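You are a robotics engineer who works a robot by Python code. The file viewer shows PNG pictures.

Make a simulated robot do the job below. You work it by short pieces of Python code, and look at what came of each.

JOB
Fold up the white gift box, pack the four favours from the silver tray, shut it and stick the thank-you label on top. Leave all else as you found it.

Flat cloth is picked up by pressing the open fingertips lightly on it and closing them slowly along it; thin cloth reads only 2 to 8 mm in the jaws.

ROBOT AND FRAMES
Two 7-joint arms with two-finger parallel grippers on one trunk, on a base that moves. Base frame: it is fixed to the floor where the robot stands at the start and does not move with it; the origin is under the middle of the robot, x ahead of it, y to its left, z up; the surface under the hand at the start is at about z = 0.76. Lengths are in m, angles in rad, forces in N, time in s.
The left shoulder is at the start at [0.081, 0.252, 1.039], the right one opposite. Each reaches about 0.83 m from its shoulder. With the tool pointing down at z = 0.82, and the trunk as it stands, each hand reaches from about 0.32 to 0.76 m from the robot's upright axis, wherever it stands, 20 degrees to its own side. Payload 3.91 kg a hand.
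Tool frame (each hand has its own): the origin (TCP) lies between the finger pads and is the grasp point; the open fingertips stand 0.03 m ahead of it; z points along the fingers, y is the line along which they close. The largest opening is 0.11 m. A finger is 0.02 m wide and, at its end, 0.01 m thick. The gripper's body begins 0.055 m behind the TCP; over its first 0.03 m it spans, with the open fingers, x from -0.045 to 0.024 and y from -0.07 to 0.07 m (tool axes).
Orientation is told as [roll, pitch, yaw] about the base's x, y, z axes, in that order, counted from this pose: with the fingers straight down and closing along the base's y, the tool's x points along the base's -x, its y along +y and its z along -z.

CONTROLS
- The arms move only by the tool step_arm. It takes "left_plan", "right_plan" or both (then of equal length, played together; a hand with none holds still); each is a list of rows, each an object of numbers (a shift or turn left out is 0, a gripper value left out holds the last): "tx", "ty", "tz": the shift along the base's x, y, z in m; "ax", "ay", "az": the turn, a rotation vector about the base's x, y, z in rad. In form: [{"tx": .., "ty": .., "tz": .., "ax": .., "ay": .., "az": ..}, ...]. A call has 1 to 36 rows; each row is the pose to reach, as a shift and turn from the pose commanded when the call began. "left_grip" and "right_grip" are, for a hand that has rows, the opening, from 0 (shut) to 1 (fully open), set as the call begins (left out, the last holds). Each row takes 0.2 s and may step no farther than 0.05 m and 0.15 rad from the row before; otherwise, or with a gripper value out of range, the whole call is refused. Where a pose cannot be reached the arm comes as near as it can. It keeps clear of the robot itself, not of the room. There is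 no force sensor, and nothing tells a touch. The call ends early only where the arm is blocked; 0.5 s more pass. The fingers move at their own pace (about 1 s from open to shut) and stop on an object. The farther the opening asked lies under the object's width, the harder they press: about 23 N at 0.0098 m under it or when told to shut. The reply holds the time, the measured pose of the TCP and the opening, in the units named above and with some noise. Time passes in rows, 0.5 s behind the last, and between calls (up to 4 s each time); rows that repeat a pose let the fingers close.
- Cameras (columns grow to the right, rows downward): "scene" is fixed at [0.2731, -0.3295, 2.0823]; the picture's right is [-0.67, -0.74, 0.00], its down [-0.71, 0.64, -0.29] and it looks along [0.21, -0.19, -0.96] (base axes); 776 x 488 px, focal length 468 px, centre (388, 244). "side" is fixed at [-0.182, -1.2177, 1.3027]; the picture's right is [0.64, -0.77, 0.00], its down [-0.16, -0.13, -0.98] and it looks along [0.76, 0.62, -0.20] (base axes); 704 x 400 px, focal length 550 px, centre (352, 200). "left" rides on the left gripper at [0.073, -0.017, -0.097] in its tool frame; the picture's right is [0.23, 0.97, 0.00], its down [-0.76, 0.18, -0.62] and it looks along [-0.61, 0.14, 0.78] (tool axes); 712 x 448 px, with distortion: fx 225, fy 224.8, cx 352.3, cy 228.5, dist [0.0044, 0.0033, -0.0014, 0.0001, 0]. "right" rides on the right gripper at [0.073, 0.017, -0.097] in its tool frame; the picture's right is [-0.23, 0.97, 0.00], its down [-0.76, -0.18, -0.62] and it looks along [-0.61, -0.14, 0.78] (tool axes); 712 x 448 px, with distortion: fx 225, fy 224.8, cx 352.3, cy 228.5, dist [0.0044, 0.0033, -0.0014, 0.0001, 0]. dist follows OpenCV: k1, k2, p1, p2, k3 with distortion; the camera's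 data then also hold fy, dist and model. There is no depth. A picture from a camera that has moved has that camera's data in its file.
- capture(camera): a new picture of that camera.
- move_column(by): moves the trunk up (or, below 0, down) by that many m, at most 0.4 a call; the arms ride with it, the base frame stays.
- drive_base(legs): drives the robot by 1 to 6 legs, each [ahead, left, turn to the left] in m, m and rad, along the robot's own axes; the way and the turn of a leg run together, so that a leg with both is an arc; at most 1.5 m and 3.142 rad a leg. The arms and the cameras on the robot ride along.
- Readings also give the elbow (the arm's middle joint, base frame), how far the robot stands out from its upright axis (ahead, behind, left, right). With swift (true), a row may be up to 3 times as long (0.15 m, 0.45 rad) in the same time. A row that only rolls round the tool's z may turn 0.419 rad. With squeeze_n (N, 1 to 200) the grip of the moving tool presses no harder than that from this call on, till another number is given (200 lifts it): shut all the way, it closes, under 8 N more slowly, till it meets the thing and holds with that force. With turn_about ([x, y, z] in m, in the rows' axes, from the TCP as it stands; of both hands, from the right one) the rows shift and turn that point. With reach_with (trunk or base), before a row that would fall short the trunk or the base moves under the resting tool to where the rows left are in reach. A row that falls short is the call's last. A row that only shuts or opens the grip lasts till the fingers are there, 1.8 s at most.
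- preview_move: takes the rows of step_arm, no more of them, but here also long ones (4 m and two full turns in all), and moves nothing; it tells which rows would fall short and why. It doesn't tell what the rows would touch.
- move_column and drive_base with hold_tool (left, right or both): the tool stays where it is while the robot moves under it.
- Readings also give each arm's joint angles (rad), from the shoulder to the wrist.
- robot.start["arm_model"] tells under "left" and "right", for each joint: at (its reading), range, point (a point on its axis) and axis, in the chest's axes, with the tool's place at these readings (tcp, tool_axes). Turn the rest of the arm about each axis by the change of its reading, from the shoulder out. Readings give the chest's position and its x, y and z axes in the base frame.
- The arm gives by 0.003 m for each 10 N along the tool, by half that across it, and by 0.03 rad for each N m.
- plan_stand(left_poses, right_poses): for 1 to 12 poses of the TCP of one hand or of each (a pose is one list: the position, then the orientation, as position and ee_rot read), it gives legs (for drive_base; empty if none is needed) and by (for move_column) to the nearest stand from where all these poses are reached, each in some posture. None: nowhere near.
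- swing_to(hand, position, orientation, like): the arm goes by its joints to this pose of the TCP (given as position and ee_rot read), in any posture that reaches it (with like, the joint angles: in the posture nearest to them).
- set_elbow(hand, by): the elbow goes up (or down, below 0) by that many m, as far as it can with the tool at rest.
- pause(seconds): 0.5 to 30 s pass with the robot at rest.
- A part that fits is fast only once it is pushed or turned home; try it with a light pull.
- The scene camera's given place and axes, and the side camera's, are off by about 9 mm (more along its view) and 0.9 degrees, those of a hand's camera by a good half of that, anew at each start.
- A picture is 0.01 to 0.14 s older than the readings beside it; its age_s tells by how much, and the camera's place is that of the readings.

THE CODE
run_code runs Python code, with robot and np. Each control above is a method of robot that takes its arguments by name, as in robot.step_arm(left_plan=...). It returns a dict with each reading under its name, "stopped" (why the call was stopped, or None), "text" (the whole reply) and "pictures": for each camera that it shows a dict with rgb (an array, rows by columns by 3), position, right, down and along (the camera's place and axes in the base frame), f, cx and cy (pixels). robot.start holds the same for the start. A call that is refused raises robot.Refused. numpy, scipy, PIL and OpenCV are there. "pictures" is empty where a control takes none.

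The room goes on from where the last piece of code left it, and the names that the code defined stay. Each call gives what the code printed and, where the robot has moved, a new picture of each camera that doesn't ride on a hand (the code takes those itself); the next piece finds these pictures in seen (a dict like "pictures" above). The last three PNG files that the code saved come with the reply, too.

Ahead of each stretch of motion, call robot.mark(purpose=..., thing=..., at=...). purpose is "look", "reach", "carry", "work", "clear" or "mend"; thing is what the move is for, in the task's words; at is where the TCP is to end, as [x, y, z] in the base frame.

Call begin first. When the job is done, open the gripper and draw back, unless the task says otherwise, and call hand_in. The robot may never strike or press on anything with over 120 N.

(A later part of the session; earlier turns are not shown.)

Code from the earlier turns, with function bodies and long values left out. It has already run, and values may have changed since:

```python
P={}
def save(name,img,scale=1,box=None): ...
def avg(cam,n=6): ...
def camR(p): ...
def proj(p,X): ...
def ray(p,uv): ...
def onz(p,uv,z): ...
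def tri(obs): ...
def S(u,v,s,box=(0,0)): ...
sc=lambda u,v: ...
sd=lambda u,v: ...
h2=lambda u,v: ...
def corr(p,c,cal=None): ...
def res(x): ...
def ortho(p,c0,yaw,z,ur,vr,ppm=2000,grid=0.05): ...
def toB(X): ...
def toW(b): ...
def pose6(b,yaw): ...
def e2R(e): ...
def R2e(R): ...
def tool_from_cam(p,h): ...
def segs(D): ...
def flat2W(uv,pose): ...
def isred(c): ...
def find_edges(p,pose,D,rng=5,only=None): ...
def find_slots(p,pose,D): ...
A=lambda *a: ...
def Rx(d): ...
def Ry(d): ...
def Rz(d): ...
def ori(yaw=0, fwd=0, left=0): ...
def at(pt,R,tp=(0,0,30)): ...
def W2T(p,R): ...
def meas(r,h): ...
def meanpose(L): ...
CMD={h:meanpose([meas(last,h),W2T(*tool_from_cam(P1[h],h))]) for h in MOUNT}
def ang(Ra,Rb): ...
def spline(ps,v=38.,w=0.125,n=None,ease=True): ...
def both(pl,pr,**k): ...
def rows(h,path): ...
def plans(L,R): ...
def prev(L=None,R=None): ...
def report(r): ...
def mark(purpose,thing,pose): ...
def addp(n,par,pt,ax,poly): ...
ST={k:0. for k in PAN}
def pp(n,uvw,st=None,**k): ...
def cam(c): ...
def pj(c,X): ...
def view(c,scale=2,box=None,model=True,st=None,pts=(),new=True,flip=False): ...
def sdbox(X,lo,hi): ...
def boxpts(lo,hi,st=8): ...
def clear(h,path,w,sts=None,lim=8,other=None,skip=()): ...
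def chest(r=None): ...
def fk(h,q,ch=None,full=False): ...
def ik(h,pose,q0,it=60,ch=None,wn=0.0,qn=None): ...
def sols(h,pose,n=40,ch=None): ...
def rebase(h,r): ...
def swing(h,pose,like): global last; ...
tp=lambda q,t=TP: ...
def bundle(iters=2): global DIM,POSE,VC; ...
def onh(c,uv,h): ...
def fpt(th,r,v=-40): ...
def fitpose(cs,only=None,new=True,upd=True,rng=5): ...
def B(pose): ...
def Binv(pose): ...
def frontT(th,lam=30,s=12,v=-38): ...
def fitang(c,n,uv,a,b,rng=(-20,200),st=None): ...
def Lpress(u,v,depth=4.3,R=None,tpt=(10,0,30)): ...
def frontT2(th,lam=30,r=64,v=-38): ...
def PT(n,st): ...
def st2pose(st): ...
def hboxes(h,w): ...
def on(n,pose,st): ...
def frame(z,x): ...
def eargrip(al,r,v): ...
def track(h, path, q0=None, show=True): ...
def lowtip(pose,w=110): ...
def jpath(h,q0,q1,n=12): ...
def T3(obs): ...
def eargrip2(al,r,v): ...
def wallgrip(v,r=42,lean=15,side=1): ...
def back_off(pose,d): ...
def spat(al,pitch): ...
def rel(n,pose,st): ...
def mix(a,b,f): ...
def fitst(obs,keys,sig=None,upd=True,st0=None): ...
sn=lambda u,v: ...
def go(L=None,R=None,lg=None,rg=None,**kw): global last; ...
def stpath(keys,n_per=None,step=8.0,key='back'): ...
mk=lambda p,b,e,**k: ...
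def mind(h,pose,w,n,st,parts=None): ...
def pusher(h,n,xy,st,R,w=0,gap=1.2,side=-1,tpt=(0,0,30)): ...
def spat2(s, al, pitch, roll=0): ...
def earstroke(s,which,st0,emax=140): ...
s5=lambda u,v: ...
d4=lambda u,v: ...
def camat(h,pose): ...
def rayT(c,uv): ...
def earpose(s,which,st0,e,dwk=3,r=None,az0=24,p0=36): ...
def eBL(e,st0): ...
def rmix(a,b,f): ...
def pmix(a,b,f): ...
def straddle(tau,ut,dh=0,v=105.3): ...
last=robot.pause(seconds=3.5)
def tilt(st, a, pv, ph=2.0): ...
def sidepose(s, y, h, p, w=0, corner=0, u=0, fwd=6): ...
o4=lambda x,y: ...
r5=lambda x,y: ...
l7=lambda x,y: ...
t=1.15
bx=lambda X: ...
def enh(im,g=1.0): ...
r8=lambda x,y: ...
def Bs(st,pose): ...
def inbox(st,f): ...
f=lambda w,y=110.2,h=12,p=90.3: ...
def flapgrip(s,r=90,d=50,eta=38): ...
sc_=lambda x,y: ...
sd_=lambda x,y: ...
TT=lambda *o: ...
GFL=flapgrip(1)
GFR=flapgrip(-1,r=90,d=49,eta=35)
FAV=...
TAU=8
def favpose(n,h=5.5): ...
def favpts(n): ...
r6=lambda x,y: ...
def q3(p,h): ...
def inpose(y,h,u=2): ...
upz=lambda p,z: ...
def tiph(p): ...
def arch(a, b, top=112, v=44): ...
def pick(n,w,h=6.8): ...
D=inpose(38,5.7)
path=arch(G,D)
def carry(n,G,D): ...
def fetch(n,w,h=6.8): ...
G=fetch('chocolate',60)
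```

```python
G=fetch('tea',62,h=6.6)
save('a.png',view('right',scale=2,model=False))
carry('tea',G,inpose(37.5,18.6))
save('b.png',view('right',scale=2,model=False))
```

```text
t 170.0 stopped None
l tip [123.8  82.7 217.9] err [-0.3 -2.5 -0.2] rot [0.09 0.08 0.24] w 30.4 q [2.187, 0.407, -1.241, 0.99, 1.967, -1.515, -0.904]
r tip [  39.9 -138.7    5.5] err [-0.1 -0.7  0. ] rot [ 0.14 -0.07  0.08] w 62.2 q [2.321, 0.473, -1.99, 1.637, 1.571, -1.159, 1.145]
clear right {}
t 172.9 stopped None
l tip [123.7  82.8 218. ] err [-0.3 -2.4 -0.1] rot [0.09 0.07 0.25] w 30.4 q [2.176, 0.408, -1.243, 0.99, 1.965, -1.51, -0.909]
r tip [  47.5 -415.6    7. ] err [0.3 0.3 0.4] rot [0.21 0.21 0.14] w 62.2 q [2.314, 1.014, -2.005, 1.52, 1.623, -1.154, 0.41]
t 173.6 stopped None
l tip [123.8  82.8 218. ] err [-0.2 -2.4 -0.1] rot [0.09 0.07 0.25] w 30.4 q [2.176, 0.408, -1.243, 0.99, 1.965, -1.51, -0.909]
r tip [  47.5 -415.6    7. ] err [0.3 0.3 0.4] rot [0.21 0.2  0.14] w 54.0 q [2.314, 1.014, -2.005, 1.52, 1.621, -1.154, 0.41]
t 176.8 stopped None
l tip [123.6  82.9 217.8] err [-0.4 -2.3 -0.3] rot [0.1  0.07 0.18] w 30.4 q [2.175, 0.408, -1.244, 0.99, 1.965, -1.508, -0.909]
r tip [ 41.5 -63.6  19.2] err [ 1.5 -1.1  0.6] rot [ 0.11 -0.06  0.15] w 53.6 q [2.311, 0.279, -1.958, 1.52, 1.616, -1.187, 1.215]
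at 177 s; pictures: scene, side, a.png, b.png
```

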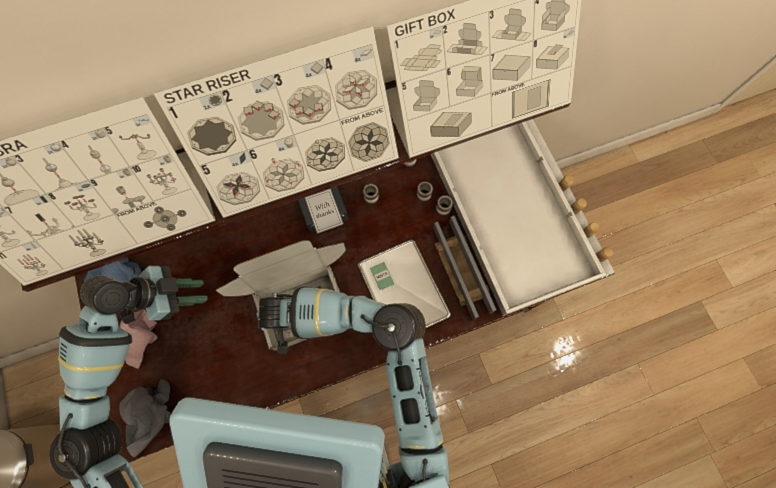

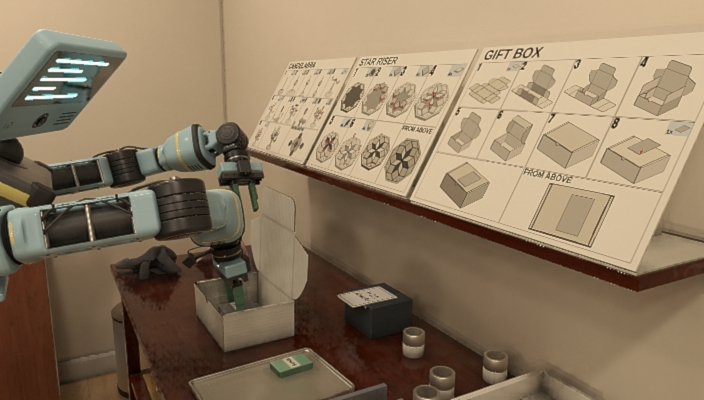

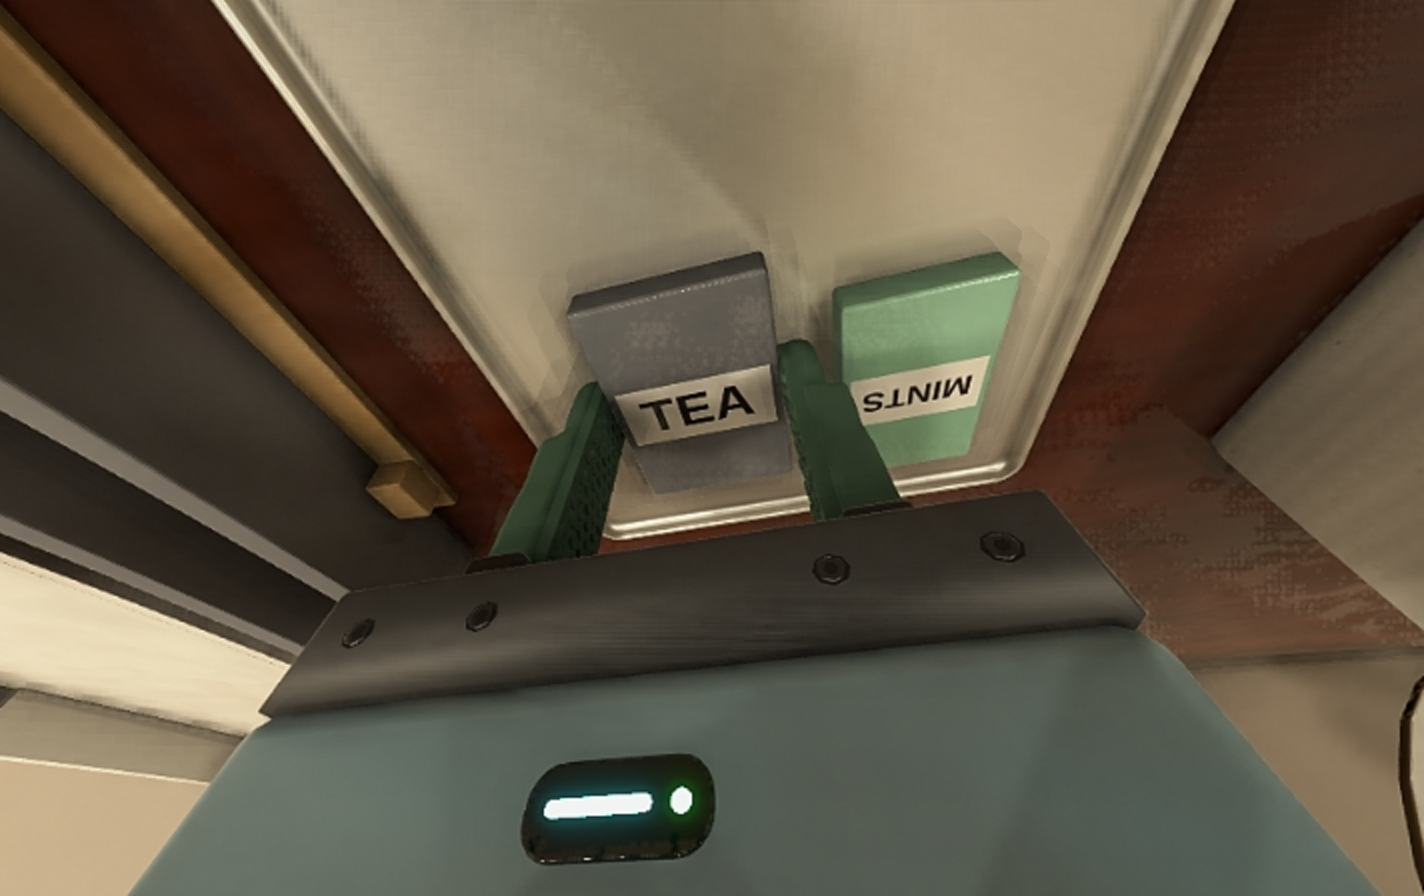

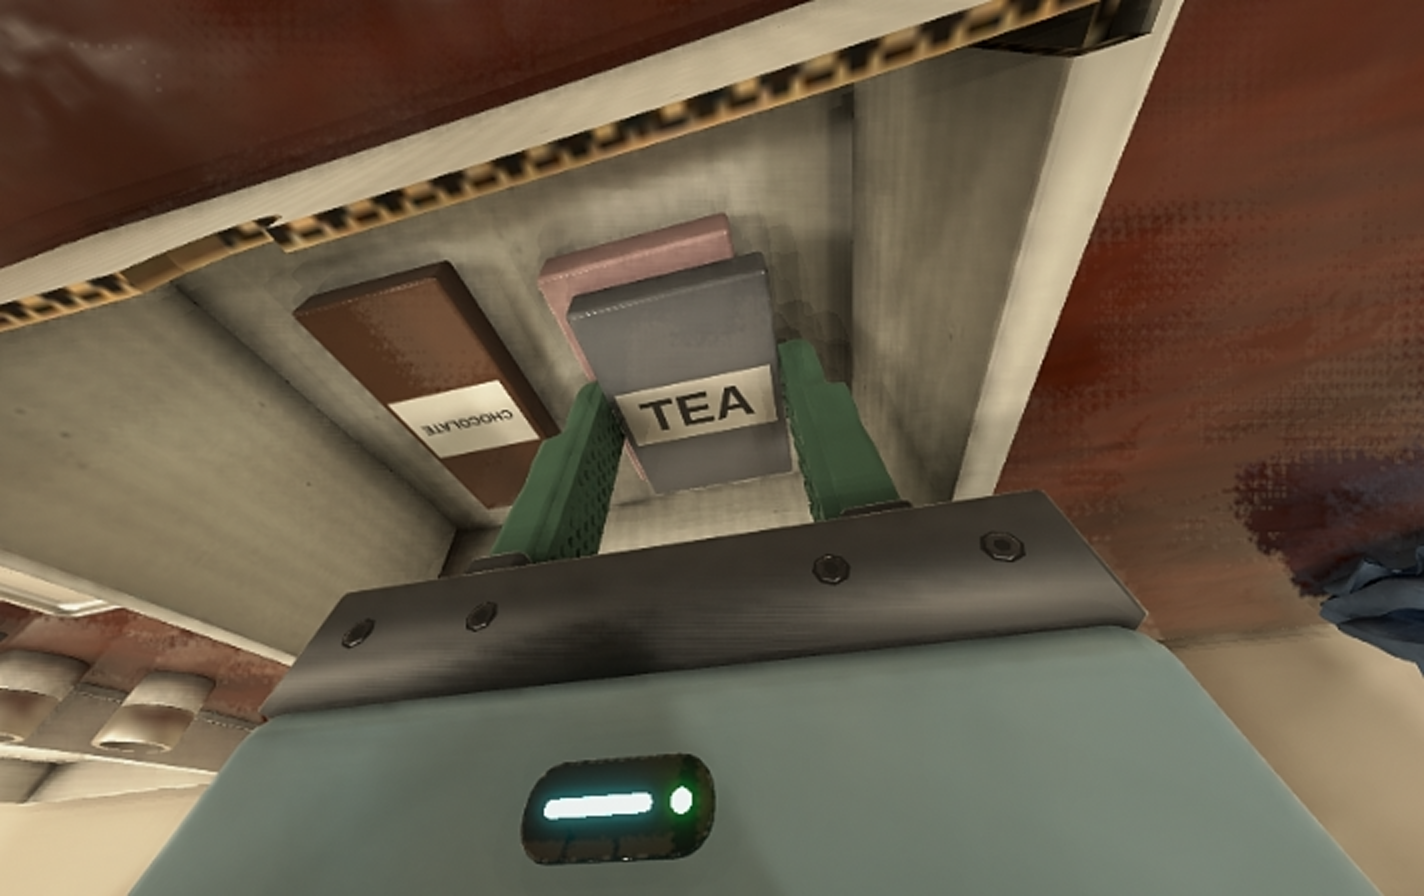

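```python
save('a.png',view('scene',scale=5,box=(200,220,400,390))); save('b.png',view('left',scale=3,box=(180,0,400,280))); save('c.png',view('right',scale=2))
```

```text
at 177 s; pictures: a.png, b.png, c.png
```

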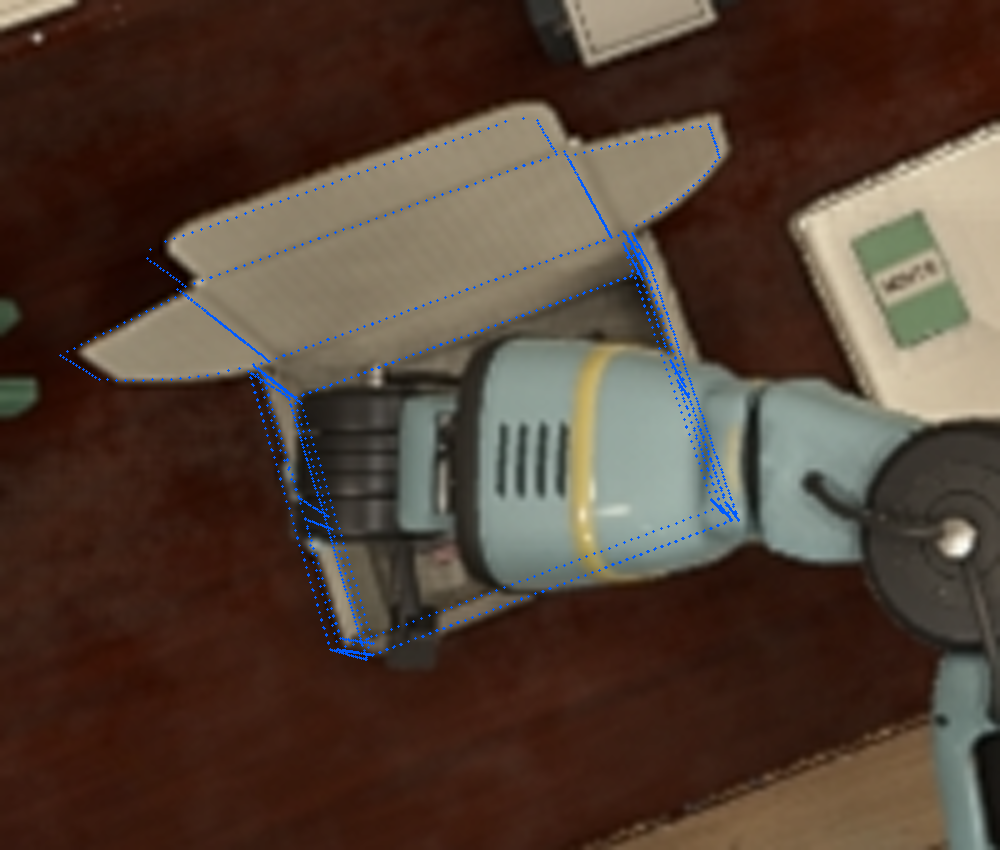

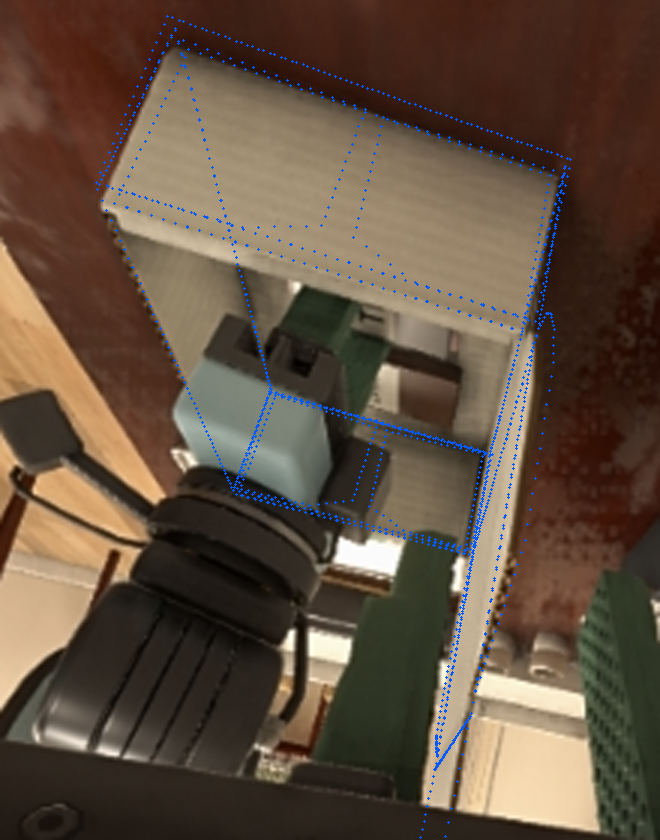

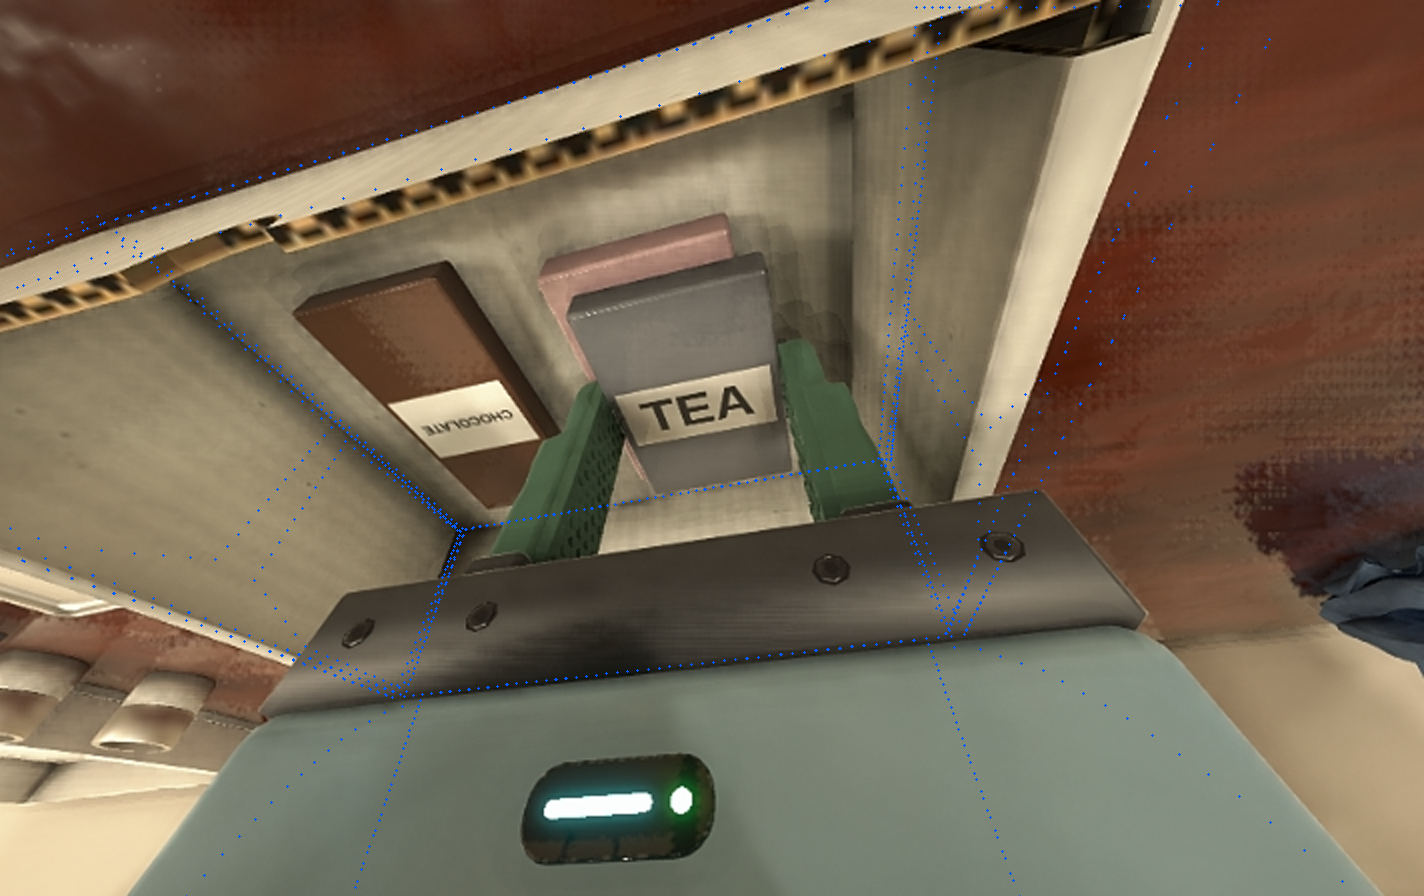

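```python
l3=lambda x,y:S(x,y,3,(180,0)); s5=lambda x,y:S(x,y,5,(200,220))
obs=[('left','outL',(-78,109,-t),l3(176,47)),('left','outL',(78,109,-t),l3(559,176)),('left','outL',(-78,187.5,-t),l3(101,203)),('left','outL',(78,187.5,-t),l3(527,330)),
('scene','flapL',(273,167),s5(80,352)),('scene','flapR',(273,-167),s5(720,114)),('right','inL',[(-70,269.3,-t),(70,269.3,-t)],S(853,200,2)),('right','inR',(71.4,-269.3,-t),S(455,529,2))]
o=fitst(obs,['du','dv','dyaw','back'])
def arch(a,b,top=112,v=44):
    # straight up out of the box or tray, across, straight down
    d=b[0]-a[0]; d[2]=0; inb=lambda p:abs(Binv(p)[0][1])<110
    fa,ha=(0.025,top-16) if inb(a) else (0.10,top-22); fb,hb=(0.025,top-16) if inb(b) else (0.08,top-22)
    a1=upz(a,ha-tiph(a)); b1=upz(b,hb-tiph(b))
    a1=(a1[0]+d*fa,pmix(a,b,0.1)[1]); b1=(b1[0]-d*fb,pmix(a,b,0.92)[1]); m=pmix(a,b,0.5); m=upz(m,top-tiph(m))
    return spline([a,a1,m,b1,b],v=v)
def fetch(n,w,h=6.8):
    D0=CMD['right']; G=favpose(n,h)
    mark('clear','favour in the box',upz(D0,90)); go(R=[D0],rg=w,squeeze_n=200)
    path=arch(D0,upz(G,5),top=112)+[G]; clear('right',spline([D0]+path,n=60,ease=False),w,other=(CMD['left'],30),lim=8,skip=('base',))
    mark('reach','favour: '+n,G); go(R=path); go(R=[G],rg=0,squeeze_n=12)
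    wv=last['right_gripper_width']*1000; assert abs(wv-FAV[n]['W'])<3,wv
    return G
G=fetch('mints',61,h=6.6)
save('a.png',view('right',scale=1,model=False))
carry('mints',G,inpose(-38,16.2))
save('b.png',view('right',scale=2))
```

```text
{'du': 38.5, 'dv': -109.9, 'dyaw': 1.3, 'back': 87.5} res [-1.9  0.1  0.7 -0.4  0.4  1.5 -0.4  0.8 -0.5  0.8  0.  -0.6  1.2 -1.6  2.5]
t 177.4 stopped None
l tip [123.8  82.9 218. ] err [-0.2 -2.3 -0.1] rot [0.09 0.07 0.25] w 30.4 q [2.175, 0.408, -1.244, 0.99, 1.965, -1.51, -0.909]
r tip [ 40.8 -63.   18.2] err [ 0.8 -0.6 -0.4] rot [ 0.1  -0.09  0.15] w 60.7 q [2.311, 0.278, -1.958, 1.52, 1.616, -1.187, 1.215]
clear right {('fin+', 'spL'): (7.8, 0), ('fin+', 'inL'): (7.8, 0), ('tip+', 'table'): (5.1, 59), ('tip-', 'table'): (5.1, 59)}
t 180.4 stopped None
l tip [124.1  82.8 218. ] err [ 0.  -2.4 -0.1] rot [0.09 0.07 0.25] w 30.4 q [2.175, 0.407, -1.244, 0.988, 1.965, -1.508, -0.911]
r tip [  55.7 -350.7    7.1] err [ 1.6 -2.5  0.5] rot [-0.03  0.19  0.23] w 60.7 q [2.304, 0.899, -1.995, 1.564, 1.597, -1.157, 0.576]
t 181.7 stopped None
l tip [124.1  82.7 217.9] err [ 0.1 -2.5 -0.2] rot [0.09 0.07 0.24] w 30.4 q [2.173, 0.407, -1.244, 0.988, 1.965, -1.508, -0.911]
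r tip [  55.6 -350.9    6.9] err [ 1.5 -2.7  0.3] rot [-0.02  0.2   0.22] w 44.3 q [2.304, 0.899, -1.995, 1.564, 1.597, -1.157, 0.576]
t 184.4 stopped None
l tip [123.7  82.7 218.3] err [-0.3 -2.5  0.2] rot [0.1  0.06 0.19] w 30.4 q [2.176, 0.408, -1.253, 0.988, 1.972, -1.504, -0.913]
r tip [  39.6 -147.6   18.2] err [-1.7  0.3  1.9] rot [ 0.01 -0.06  0.07] w 44.3 q [2.321, 0.499, -1.976, 1.642, 1.576, -1.175, 1.1]
at 184 s; pictures: scene, side, a.png, b.png
```

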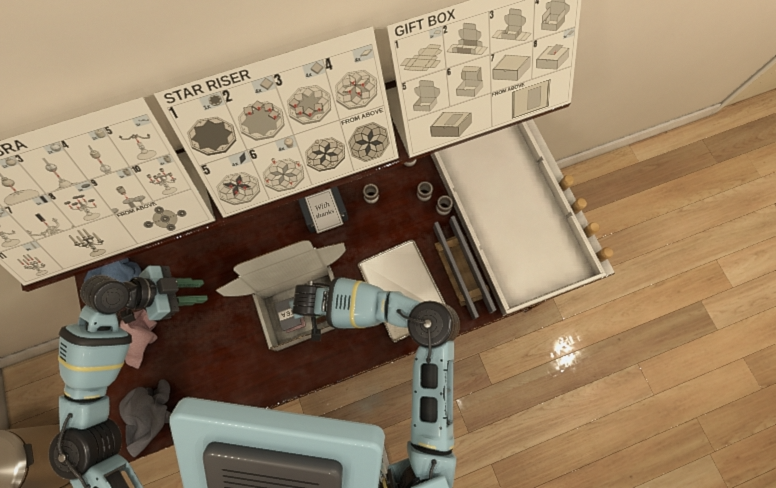

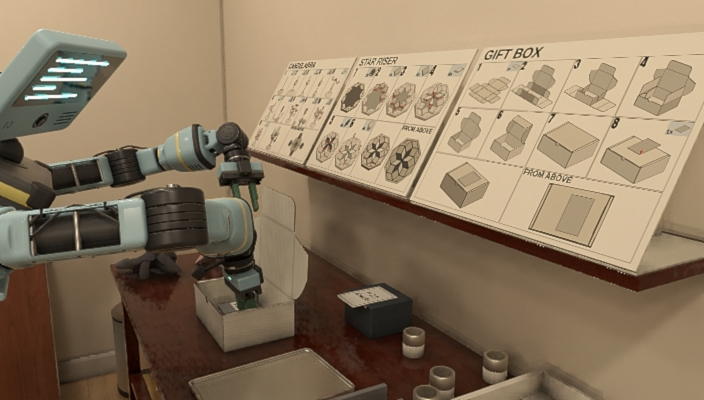

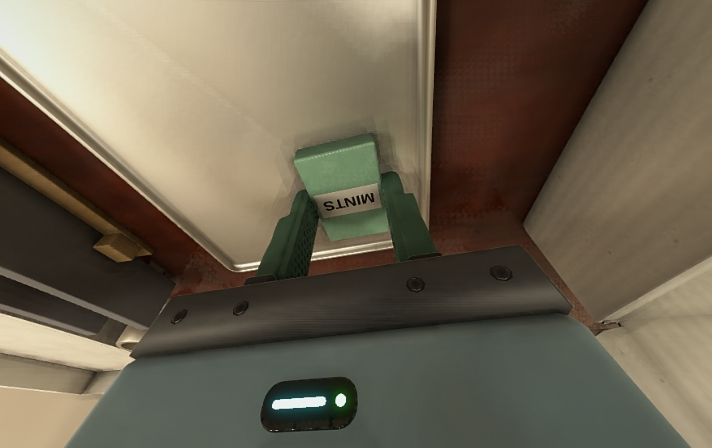

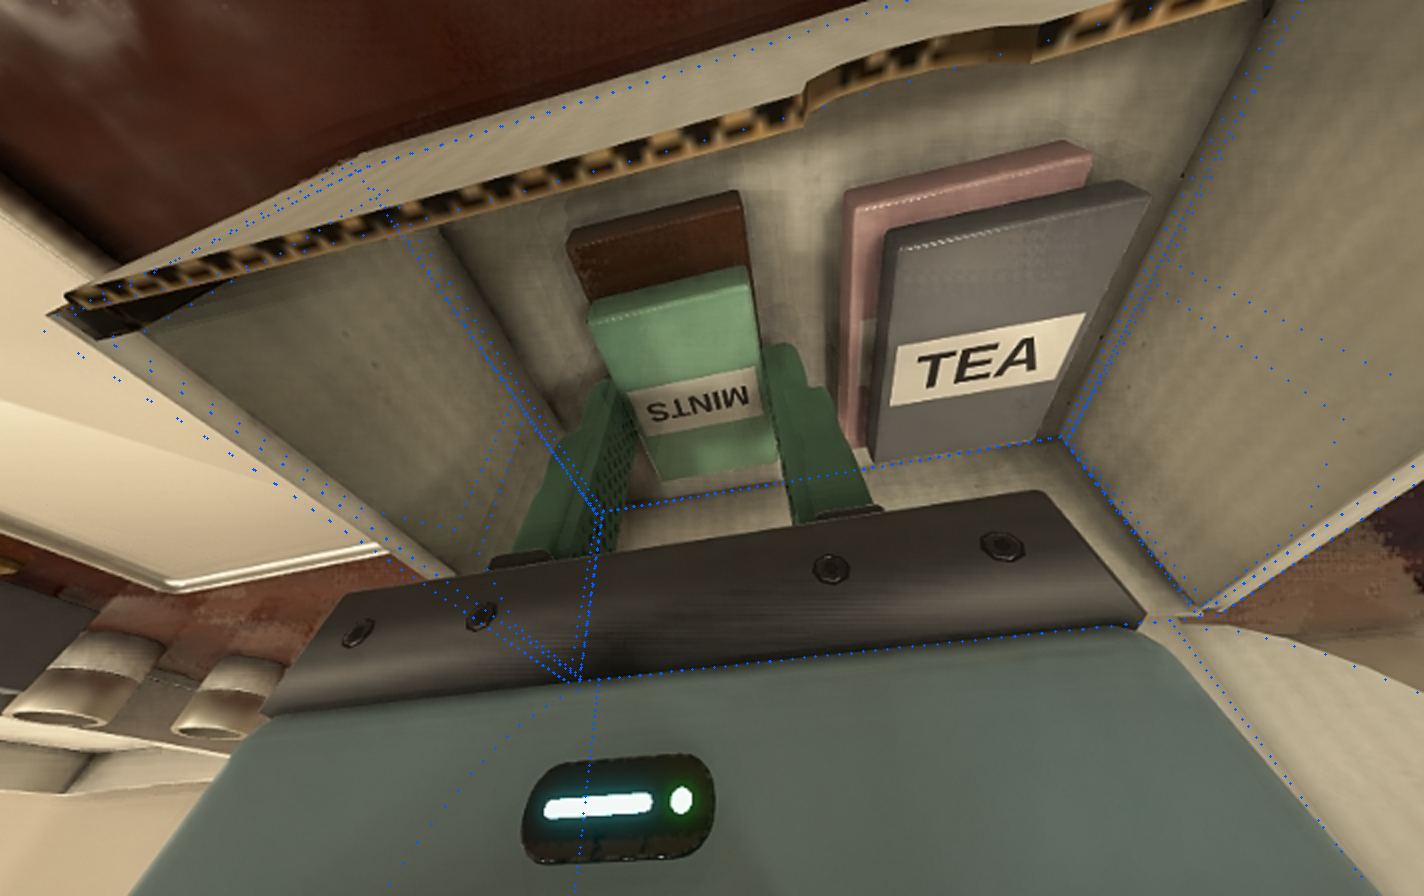

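```python
ST['tuck']=0
Rf=on('flapR',GFR,ST); Rfp=back_off(Rf,62); Lf=on('flapL',GFL,ST); Lfp=back_off(Lf,62)
r0=CMD['right']; r1=(r0[0]+A(-3,-3,82),pmix(r0,Rfp,0.05)[1])
r2=at(tp(r1,(0,0,30))+A(0,-95,80),pmix(r0,Rfp,0.55)[1])
pr=spline([r0,r1,r2,Rfp],v=42); print(len(pr))
for p in pr: print(np.round(tp(p,(0,0,30))))
clear('right',spline([r0]+pr,n=70,ease=False),54,other=(CMD['left'],30),lim=16,skip=('base',))
q=track('right',pr+[Rf]); prev(L=spline([CMD['left'],Lfp],n=3),R=pr)
```

```text
16
[  40. -148.   43.]
[  39. -149.   86.]
[  39. -152.  109.]
[  39. -161.  125.]
[  40. -176.  139.]
[  40. -194.  150.]
[  40. -213.  160.]
[  39. -231.  169.]
[  39. -244.  177.]
[  41. -253.  186.]
[  50. -262.  194.]
[  65. -270.  202.]
[  83. -278.  208.]
[ 104. -284.  215.]
[ 121. -288.  218.]
[ 129. -289.  220.]
clear right {('tip-', 'flapR'): (14.1, 59)}
[ 2.36  0.52 -1.95  1.66  1.61 -1.21  1.07] err 0.0 wrist [   9. -151.  261.] elbow [-159. -396.  342.]
[ 2.42  0.54 -1.91  1.68  1.67 -1.26  1.01] err 0.0 wrist [   6. -155.  303.] elbow [-167. -404.  361.]
[ 2.45  0.58 -1.87  1.69  1.69 -1.28  0.91] err 0.0 wrist [   3. -165.  325.] elbow [-174. -414.  367.]
[ 2.45  0.64 -1.83  1.72  1.7  -1.28  0.77] err 0.0 wrist [   0. -185.  340.] elbow [-185. -431.  366.]
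[ 2.45  0.71 -1.79  1.73  1.72 -1.27  0.6 ] err 0.0 wrist [  -1. -212.  352.] elbow [-197. -450.  363.]
[ 2.44  0.78 -1.75  1.73  1.76 -1.28  0.43] err 0.0 wrist [  -2. -241.  361.] elbow [-211. -468.  357.]
[ 2.42  0.84 -1.71  1.72  1.8  -1.28  0.24] err 0.0 wrist [  -1. -271.  368.] elbow [-224. -484.  351.]
[ 2.41  0.9  -1.68  1.7   1.85 -1.29  0.05] err 0.0 wrist [   1. -300.  374.] elbow [-235. -496.  345.]
[ 2.39  0.93 -1.64  1.67  1.9  -1.31 -0.13] err 0.0 wrist [   4. -323.  379.] elbow [-243. -504.  341.]
[ 2.38  0.95 -1.61  1.62  1.96 -1.34 -0.31] err 0.0 wrist [  11. -343.  385.] elbow [-245. -507.  337.]
[ 2.36  0.93 -1.58  1.52  2.01 -1.38 -0.5 ] err 0.0 wrist [  26. -361.  389.] elbow [-241. -504.  335.]
[ 2.34  0.89 -1.56  1.39  2.07 -1.44 -0.69] err 0.0 wrist [  48. -377.  393.] elbow [-231. -495.  334.]
[ 2.33  0.82 -1.54  1.22  2.11 -1.51 -0.9 ] err 0.0 wrist [  74. -392.  396.] elbow [-215. -479.  334.]
[ 2.32  0.73 -1.53  1.    2.15 -1.6  -1.11] err 0.0 wrist [ 104. -404.  399.] elbow [-194. -454.  336.]
[ 2.32  0.62 -1.53  0.77  2.17 -1.69 -1.3 ] err 0.0 wrist [ 128. -412.  400.] elbow [-174. -425.  339.]
[ 2.32  0.55 -1.55  0.62  2.19 -1.74 -1.4 ] err 0.0 wrist [ 139. -415.  400.] elbow [-164. -405.  342.]
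[ 2.25  0.6  -1.56  0.84  2.19 -1.57 -1.32] err 0.0 wrist [ 136. -380.  349.] elbow [-168. -419.  318.]
preview: every row is in reach
at 184 s; pictures: scene, side
```

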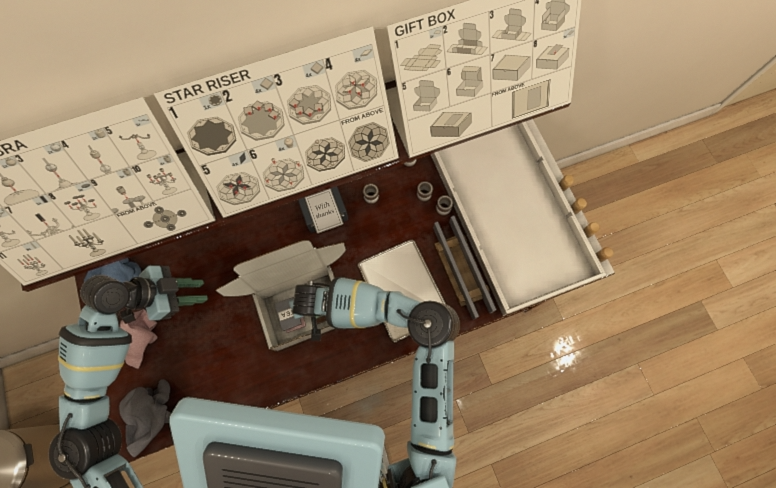

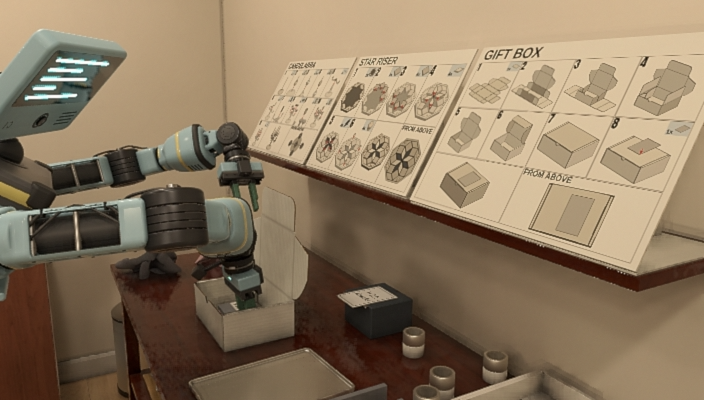

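```python
import inspect
print(ST)
print(CMD['right'],CMD['left'])
print(len(pr), [np.round(tp(p),0) for p in pr])
print(Rf,Rfp,Lf,Lfp)
```

```text
{'base': 0.0, 'front': 88, 'back': 87.5211059068362, 'lid': 0, 'tuck': 0, 'eFL': 90, 'eBL': 90, 'flapL': 0.0, 'outL': 90, 'spL': 87, 'inL': 93, 'eFR': 90, 'eBR': 90, 'flapR': 0.0, 'outR': 90, 'spR': 87, 'inR': 93, 'du': 38.451501100531935, 'dv': -109.89012433324429, 'dyaw': 1.3012262407840205, 'dh': 1.0, 'pitch': 0.0, 'roll': 0.0}
(array([  37.1398, -147.9297,   45.908 ]), array([[-0.99  , -0.0227,  0.1391],
       [-0.0225,  0.9997,  0.0032],
       [-0.1392,  0.    , -0.9903]])) (array([125.0121, 103.6409, 241.7676]), array([[-0.0269,  0.999 , -0.0344],
       [ 0.788 ,  0.    , -0.6157],
       [-0.6151, -0.0436, -0.7873]]))
16 [array([ 38., -93.,  43.]), array([ 34., -94.,  86.]), array([ 30., -97., 111.]), array([  24., -108.,  128.]), array([  19., -125.,  143.]), array([  13., -147.,  155.]), array([   7., -169.,  166.]), array([   2., -191.,  175.]), array([  -3., -209.,  184.]), array([  -4., -223.,  192.]), array([   1., -238.,  200.]), array([  13., -252.,  207.]), array([  30., -265.,  213.]), array([  50., -278.,  218.]), array([  66., -287.,  221.]), array([  74., -291.,  222.])]
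(array([ 126.9866, -271.1285,  193.8939]), array([[-0.0062, -0.9988, -0.0484],
       [-0.8195, -0.0227,  0.5726],
       [-0.573 ,  0.0433, -0.8184]])) (array([ 129.9902, -306.6312,  244.6338]), array([[-0.0062, -0.9988, -0.0484],
       [-0.8195, -0.0227,  0.5726],
       [-0.573 ,  0.0433, -0.8184]])) (array([119.4824,  57.463 , 192.9605]), array([[-0.0445,  0.9988, -0.0201],
       [ 0.7872,  0.0227, -0.6163],
       [-0.6151, -0.0433, -0.7873]])) (array([120.7281,  95.6721, 241.7715]), array([[-0.0445,  0.9988, -0.0201],
       [ 0.7872,  0.0227, -0.6163],
       [-0.6151, -0.0433, -0.7873]]))
at 184 s; pictures: none, as the robot has not moved
```

```python
mark('clear','the mints (favour) in the box',pr[2])
go(R=[CMD['right']],rg=54,squeeze_n=200)
save('a',view('right',1.5,model=False)); save('b',view('scene',3,(250,120,560,400)))
```

```text
t 185.1 stopped None
l tip [124.   82.9 218. ] err [-0.1 -2.4 -0.1] rot [0.09 0.07 0.25] w 30.4 q [2.176, 0.408, -1.253, 0.988, 1.972, -1.504, -0.913]
r tip [  40.8 -147.9   15.5] err [-0.6 -0.1 -0.7] rot [ 0.06 -0.12  0.06] w 54.1 q [2.318, 0.499, -1.977, 1.641, 1.573, -1.173, 1.101]
Traceback (most recent call last):
  File "code129", line 3, in <module>
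    save('a',view('right',1.5,model=False)); save('b',view('scene',3,(250,120,560,400)))
    ~~~~^^^^^^^^^^^^^^^^^^^^^^^^^^^^^^^^^^^
  File "code1", line 14, in save
    Image.fromarray(img).save(name)
    ~~~~~~~~~~~~~~~~~~~~~~~~~^^^^^^
ValueError: unknown file extension:
at 185 s; pictures: scene, side
```

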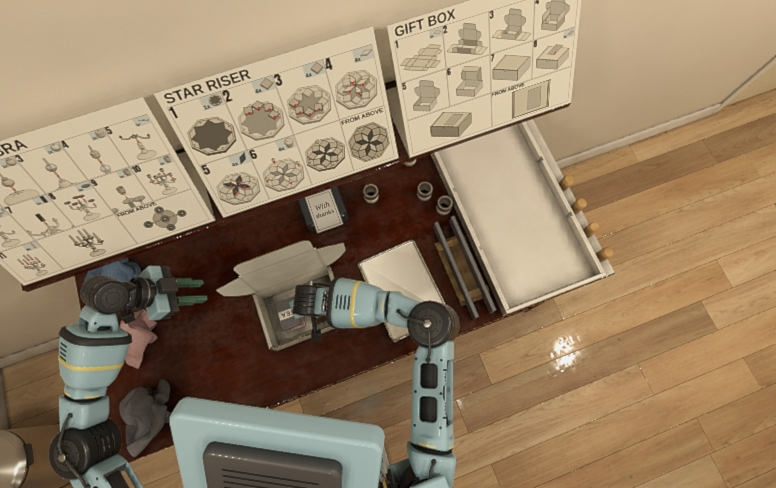

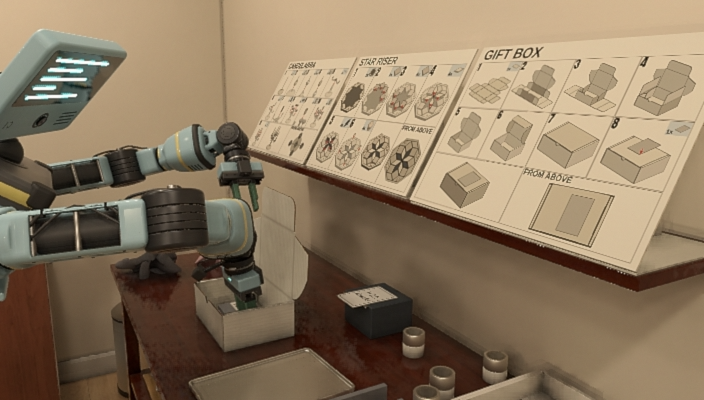

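```python
print([np.round(tp(p,(0,0,30)),0) for p in pr])
save('a.png',view('right',1.5,model=False)); save('b.png',view('side',3,(170,170,400,390)))
clear('right',spline([CMD['right']]+pr,n=80,ease=False),54)
```

```text
[array([  40., -148.,   43.]), array([  39., -149.,   86.]), array([  39., -152.,  109.]), array([  39., -161.,  125.]), array([  40., -176.,  139.]), array([  40., -194.,  150.]), array([  40., -213.,  160.]), array([  39., -231.,  169.]), array([  39., -244.,  177.]), array([  41., -253.,  186.]), array([  50., -262.,  194.]), array([  65., -270.,  202.]), array([  83., -278.,  208.]), array([ 104., -284.,  215.]), array([ 121., -288.,  218.]), array([ 129., -289.,  220.])]
clear right {}
at 185 s; pictures: a.png, b.png
```

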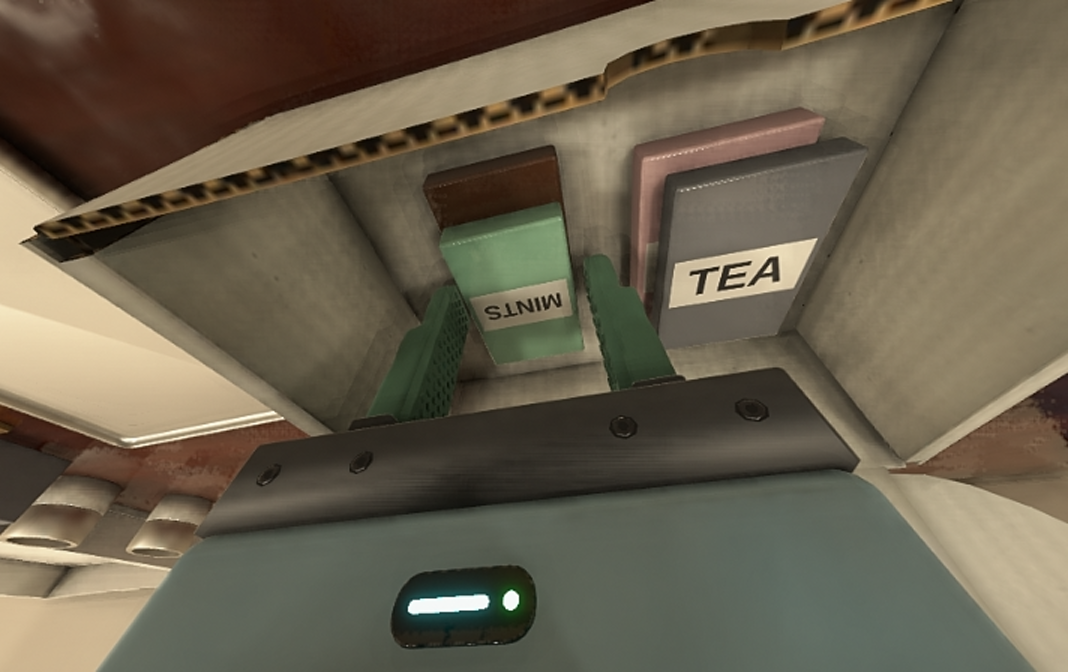

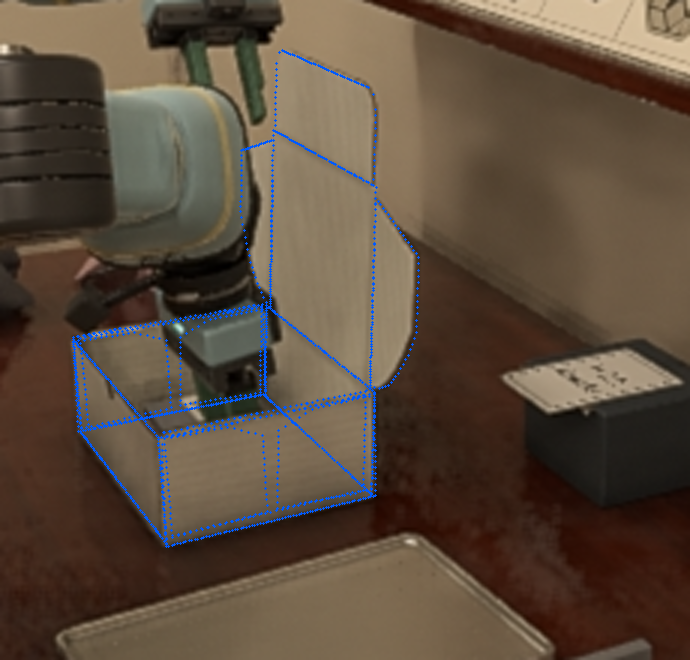

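```python
mark('reach','the side flaps of the gift box lid',Rfp)
pl=spline([CMD['left'],Lfp],n=4)
pl=[CMD['left']]*(len(pr)-4)+pl
go(L=pl,R=pr)
save('a.png',view('right',1.5,model=['flapR','lid','tuck'],pts=[tp(Rf,(0,0,30))])); save('b.png',view('left',1.5,model=['flapL','lid','tuck'],pts=[tp(Lf,(0,0,30))]))
save('c.png',view('side',3,(170,130,400,370)))
```

```text
t 188.7 stopped None
l tip [119.6  77.6 218.3] err [-0.5  0.4  0.2] rot [ 0.19  0.03 -0.14] w 30.4 q [2.173, 0.417, -1.251, 1.035, 1.963, -1.482, -0.867]
r tip [ 127.8 -290.6  221.1] err [-0.8 -1.2  1. ] rot [ 0.04 -0.18 -0.05] w 54.1 q [2.314, 0.557, -1.511, 0.632, 2.159, -1.745, -1.395]
at 189 s; pictures: scene, side, a.png, b.png, c.png
```

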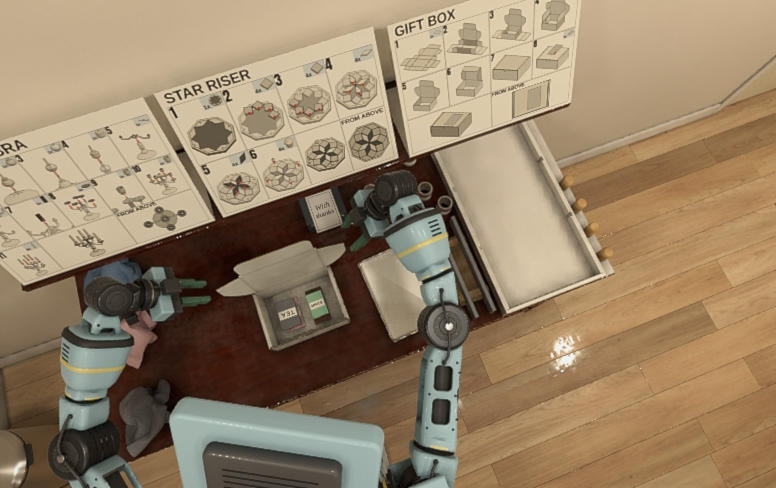

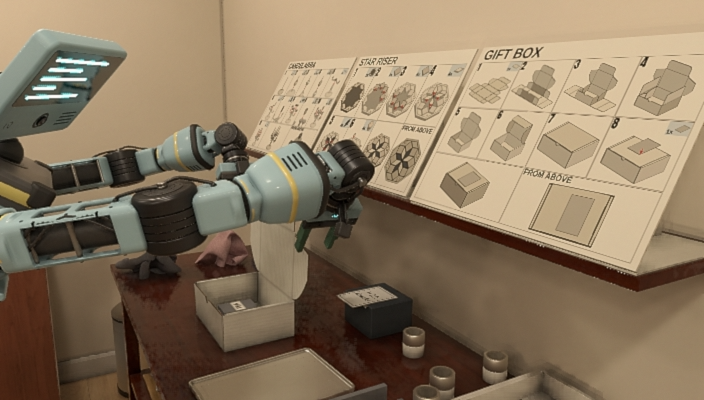

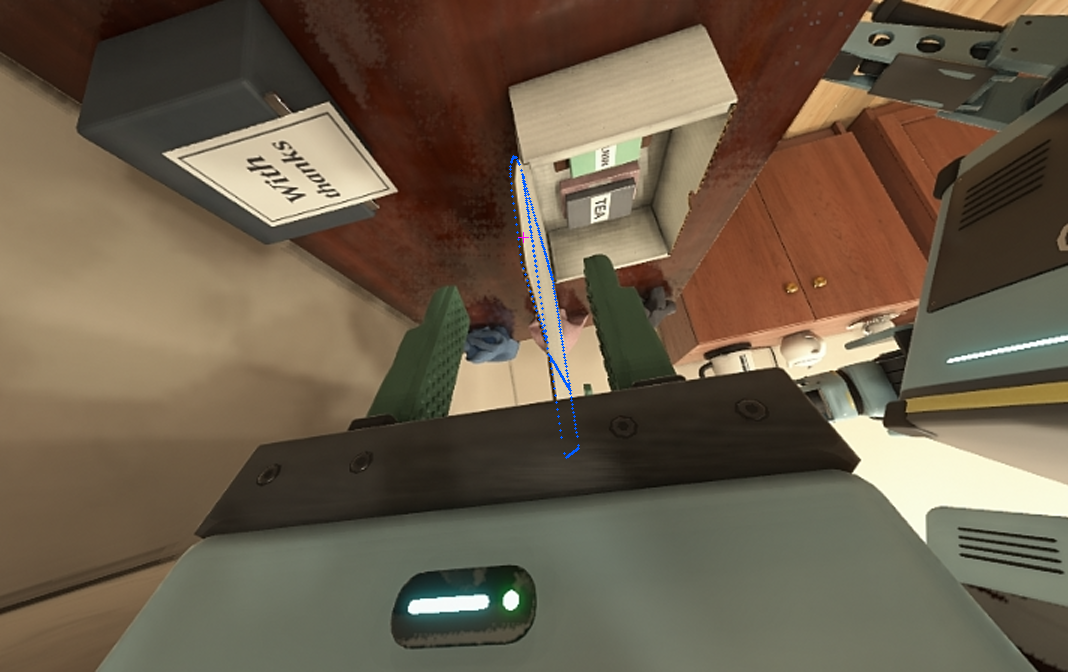

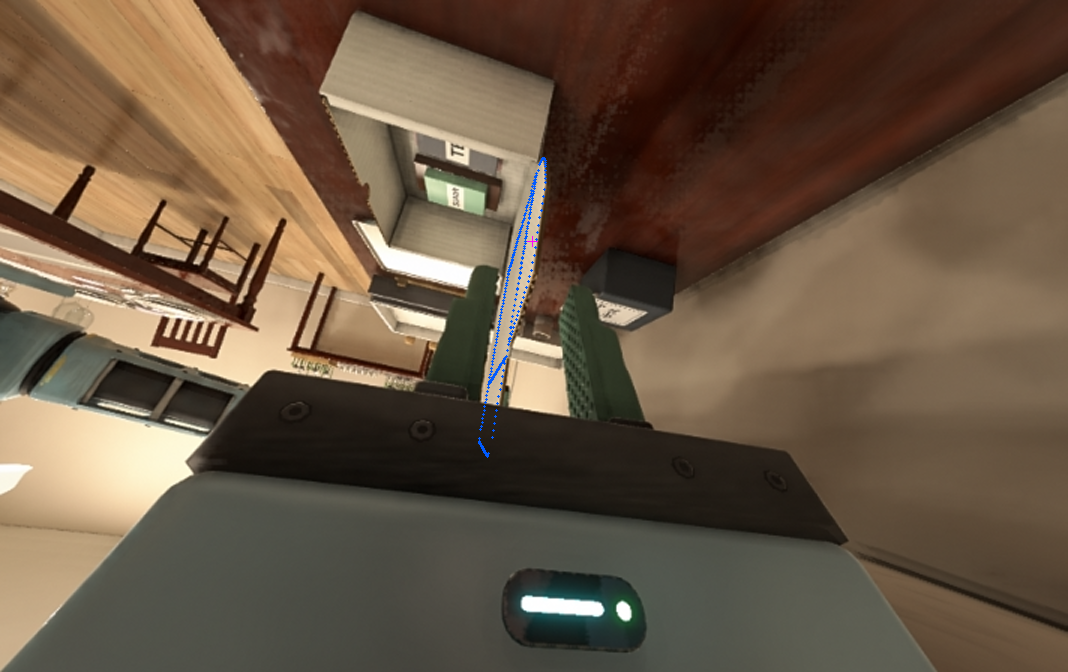

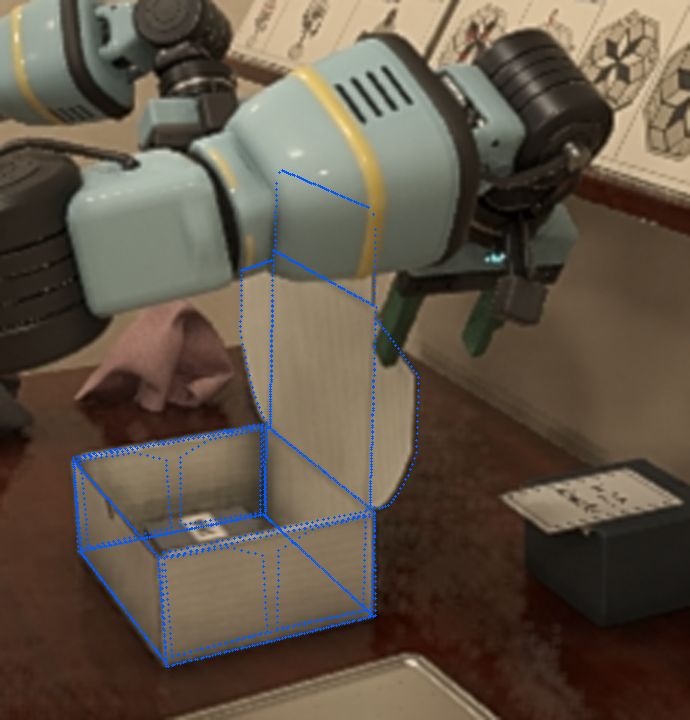

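```python
import copy
for c in ['right','left','side','scene']: P[c]=avg(c,6)
PL0={c:copy.deepcopy(P[c]) for c in P}
save('a.png',view('right',4,(40,0,290,180),model=False,new=False))
save('b.png',view('side',10,(325,270,425,345),model=False,new=False))
save('c.png',view('scene',12,(290,175,360,245),model=False,new=False))
```

```text
at 189 s; pictures: a.png, b.png, c.png
```

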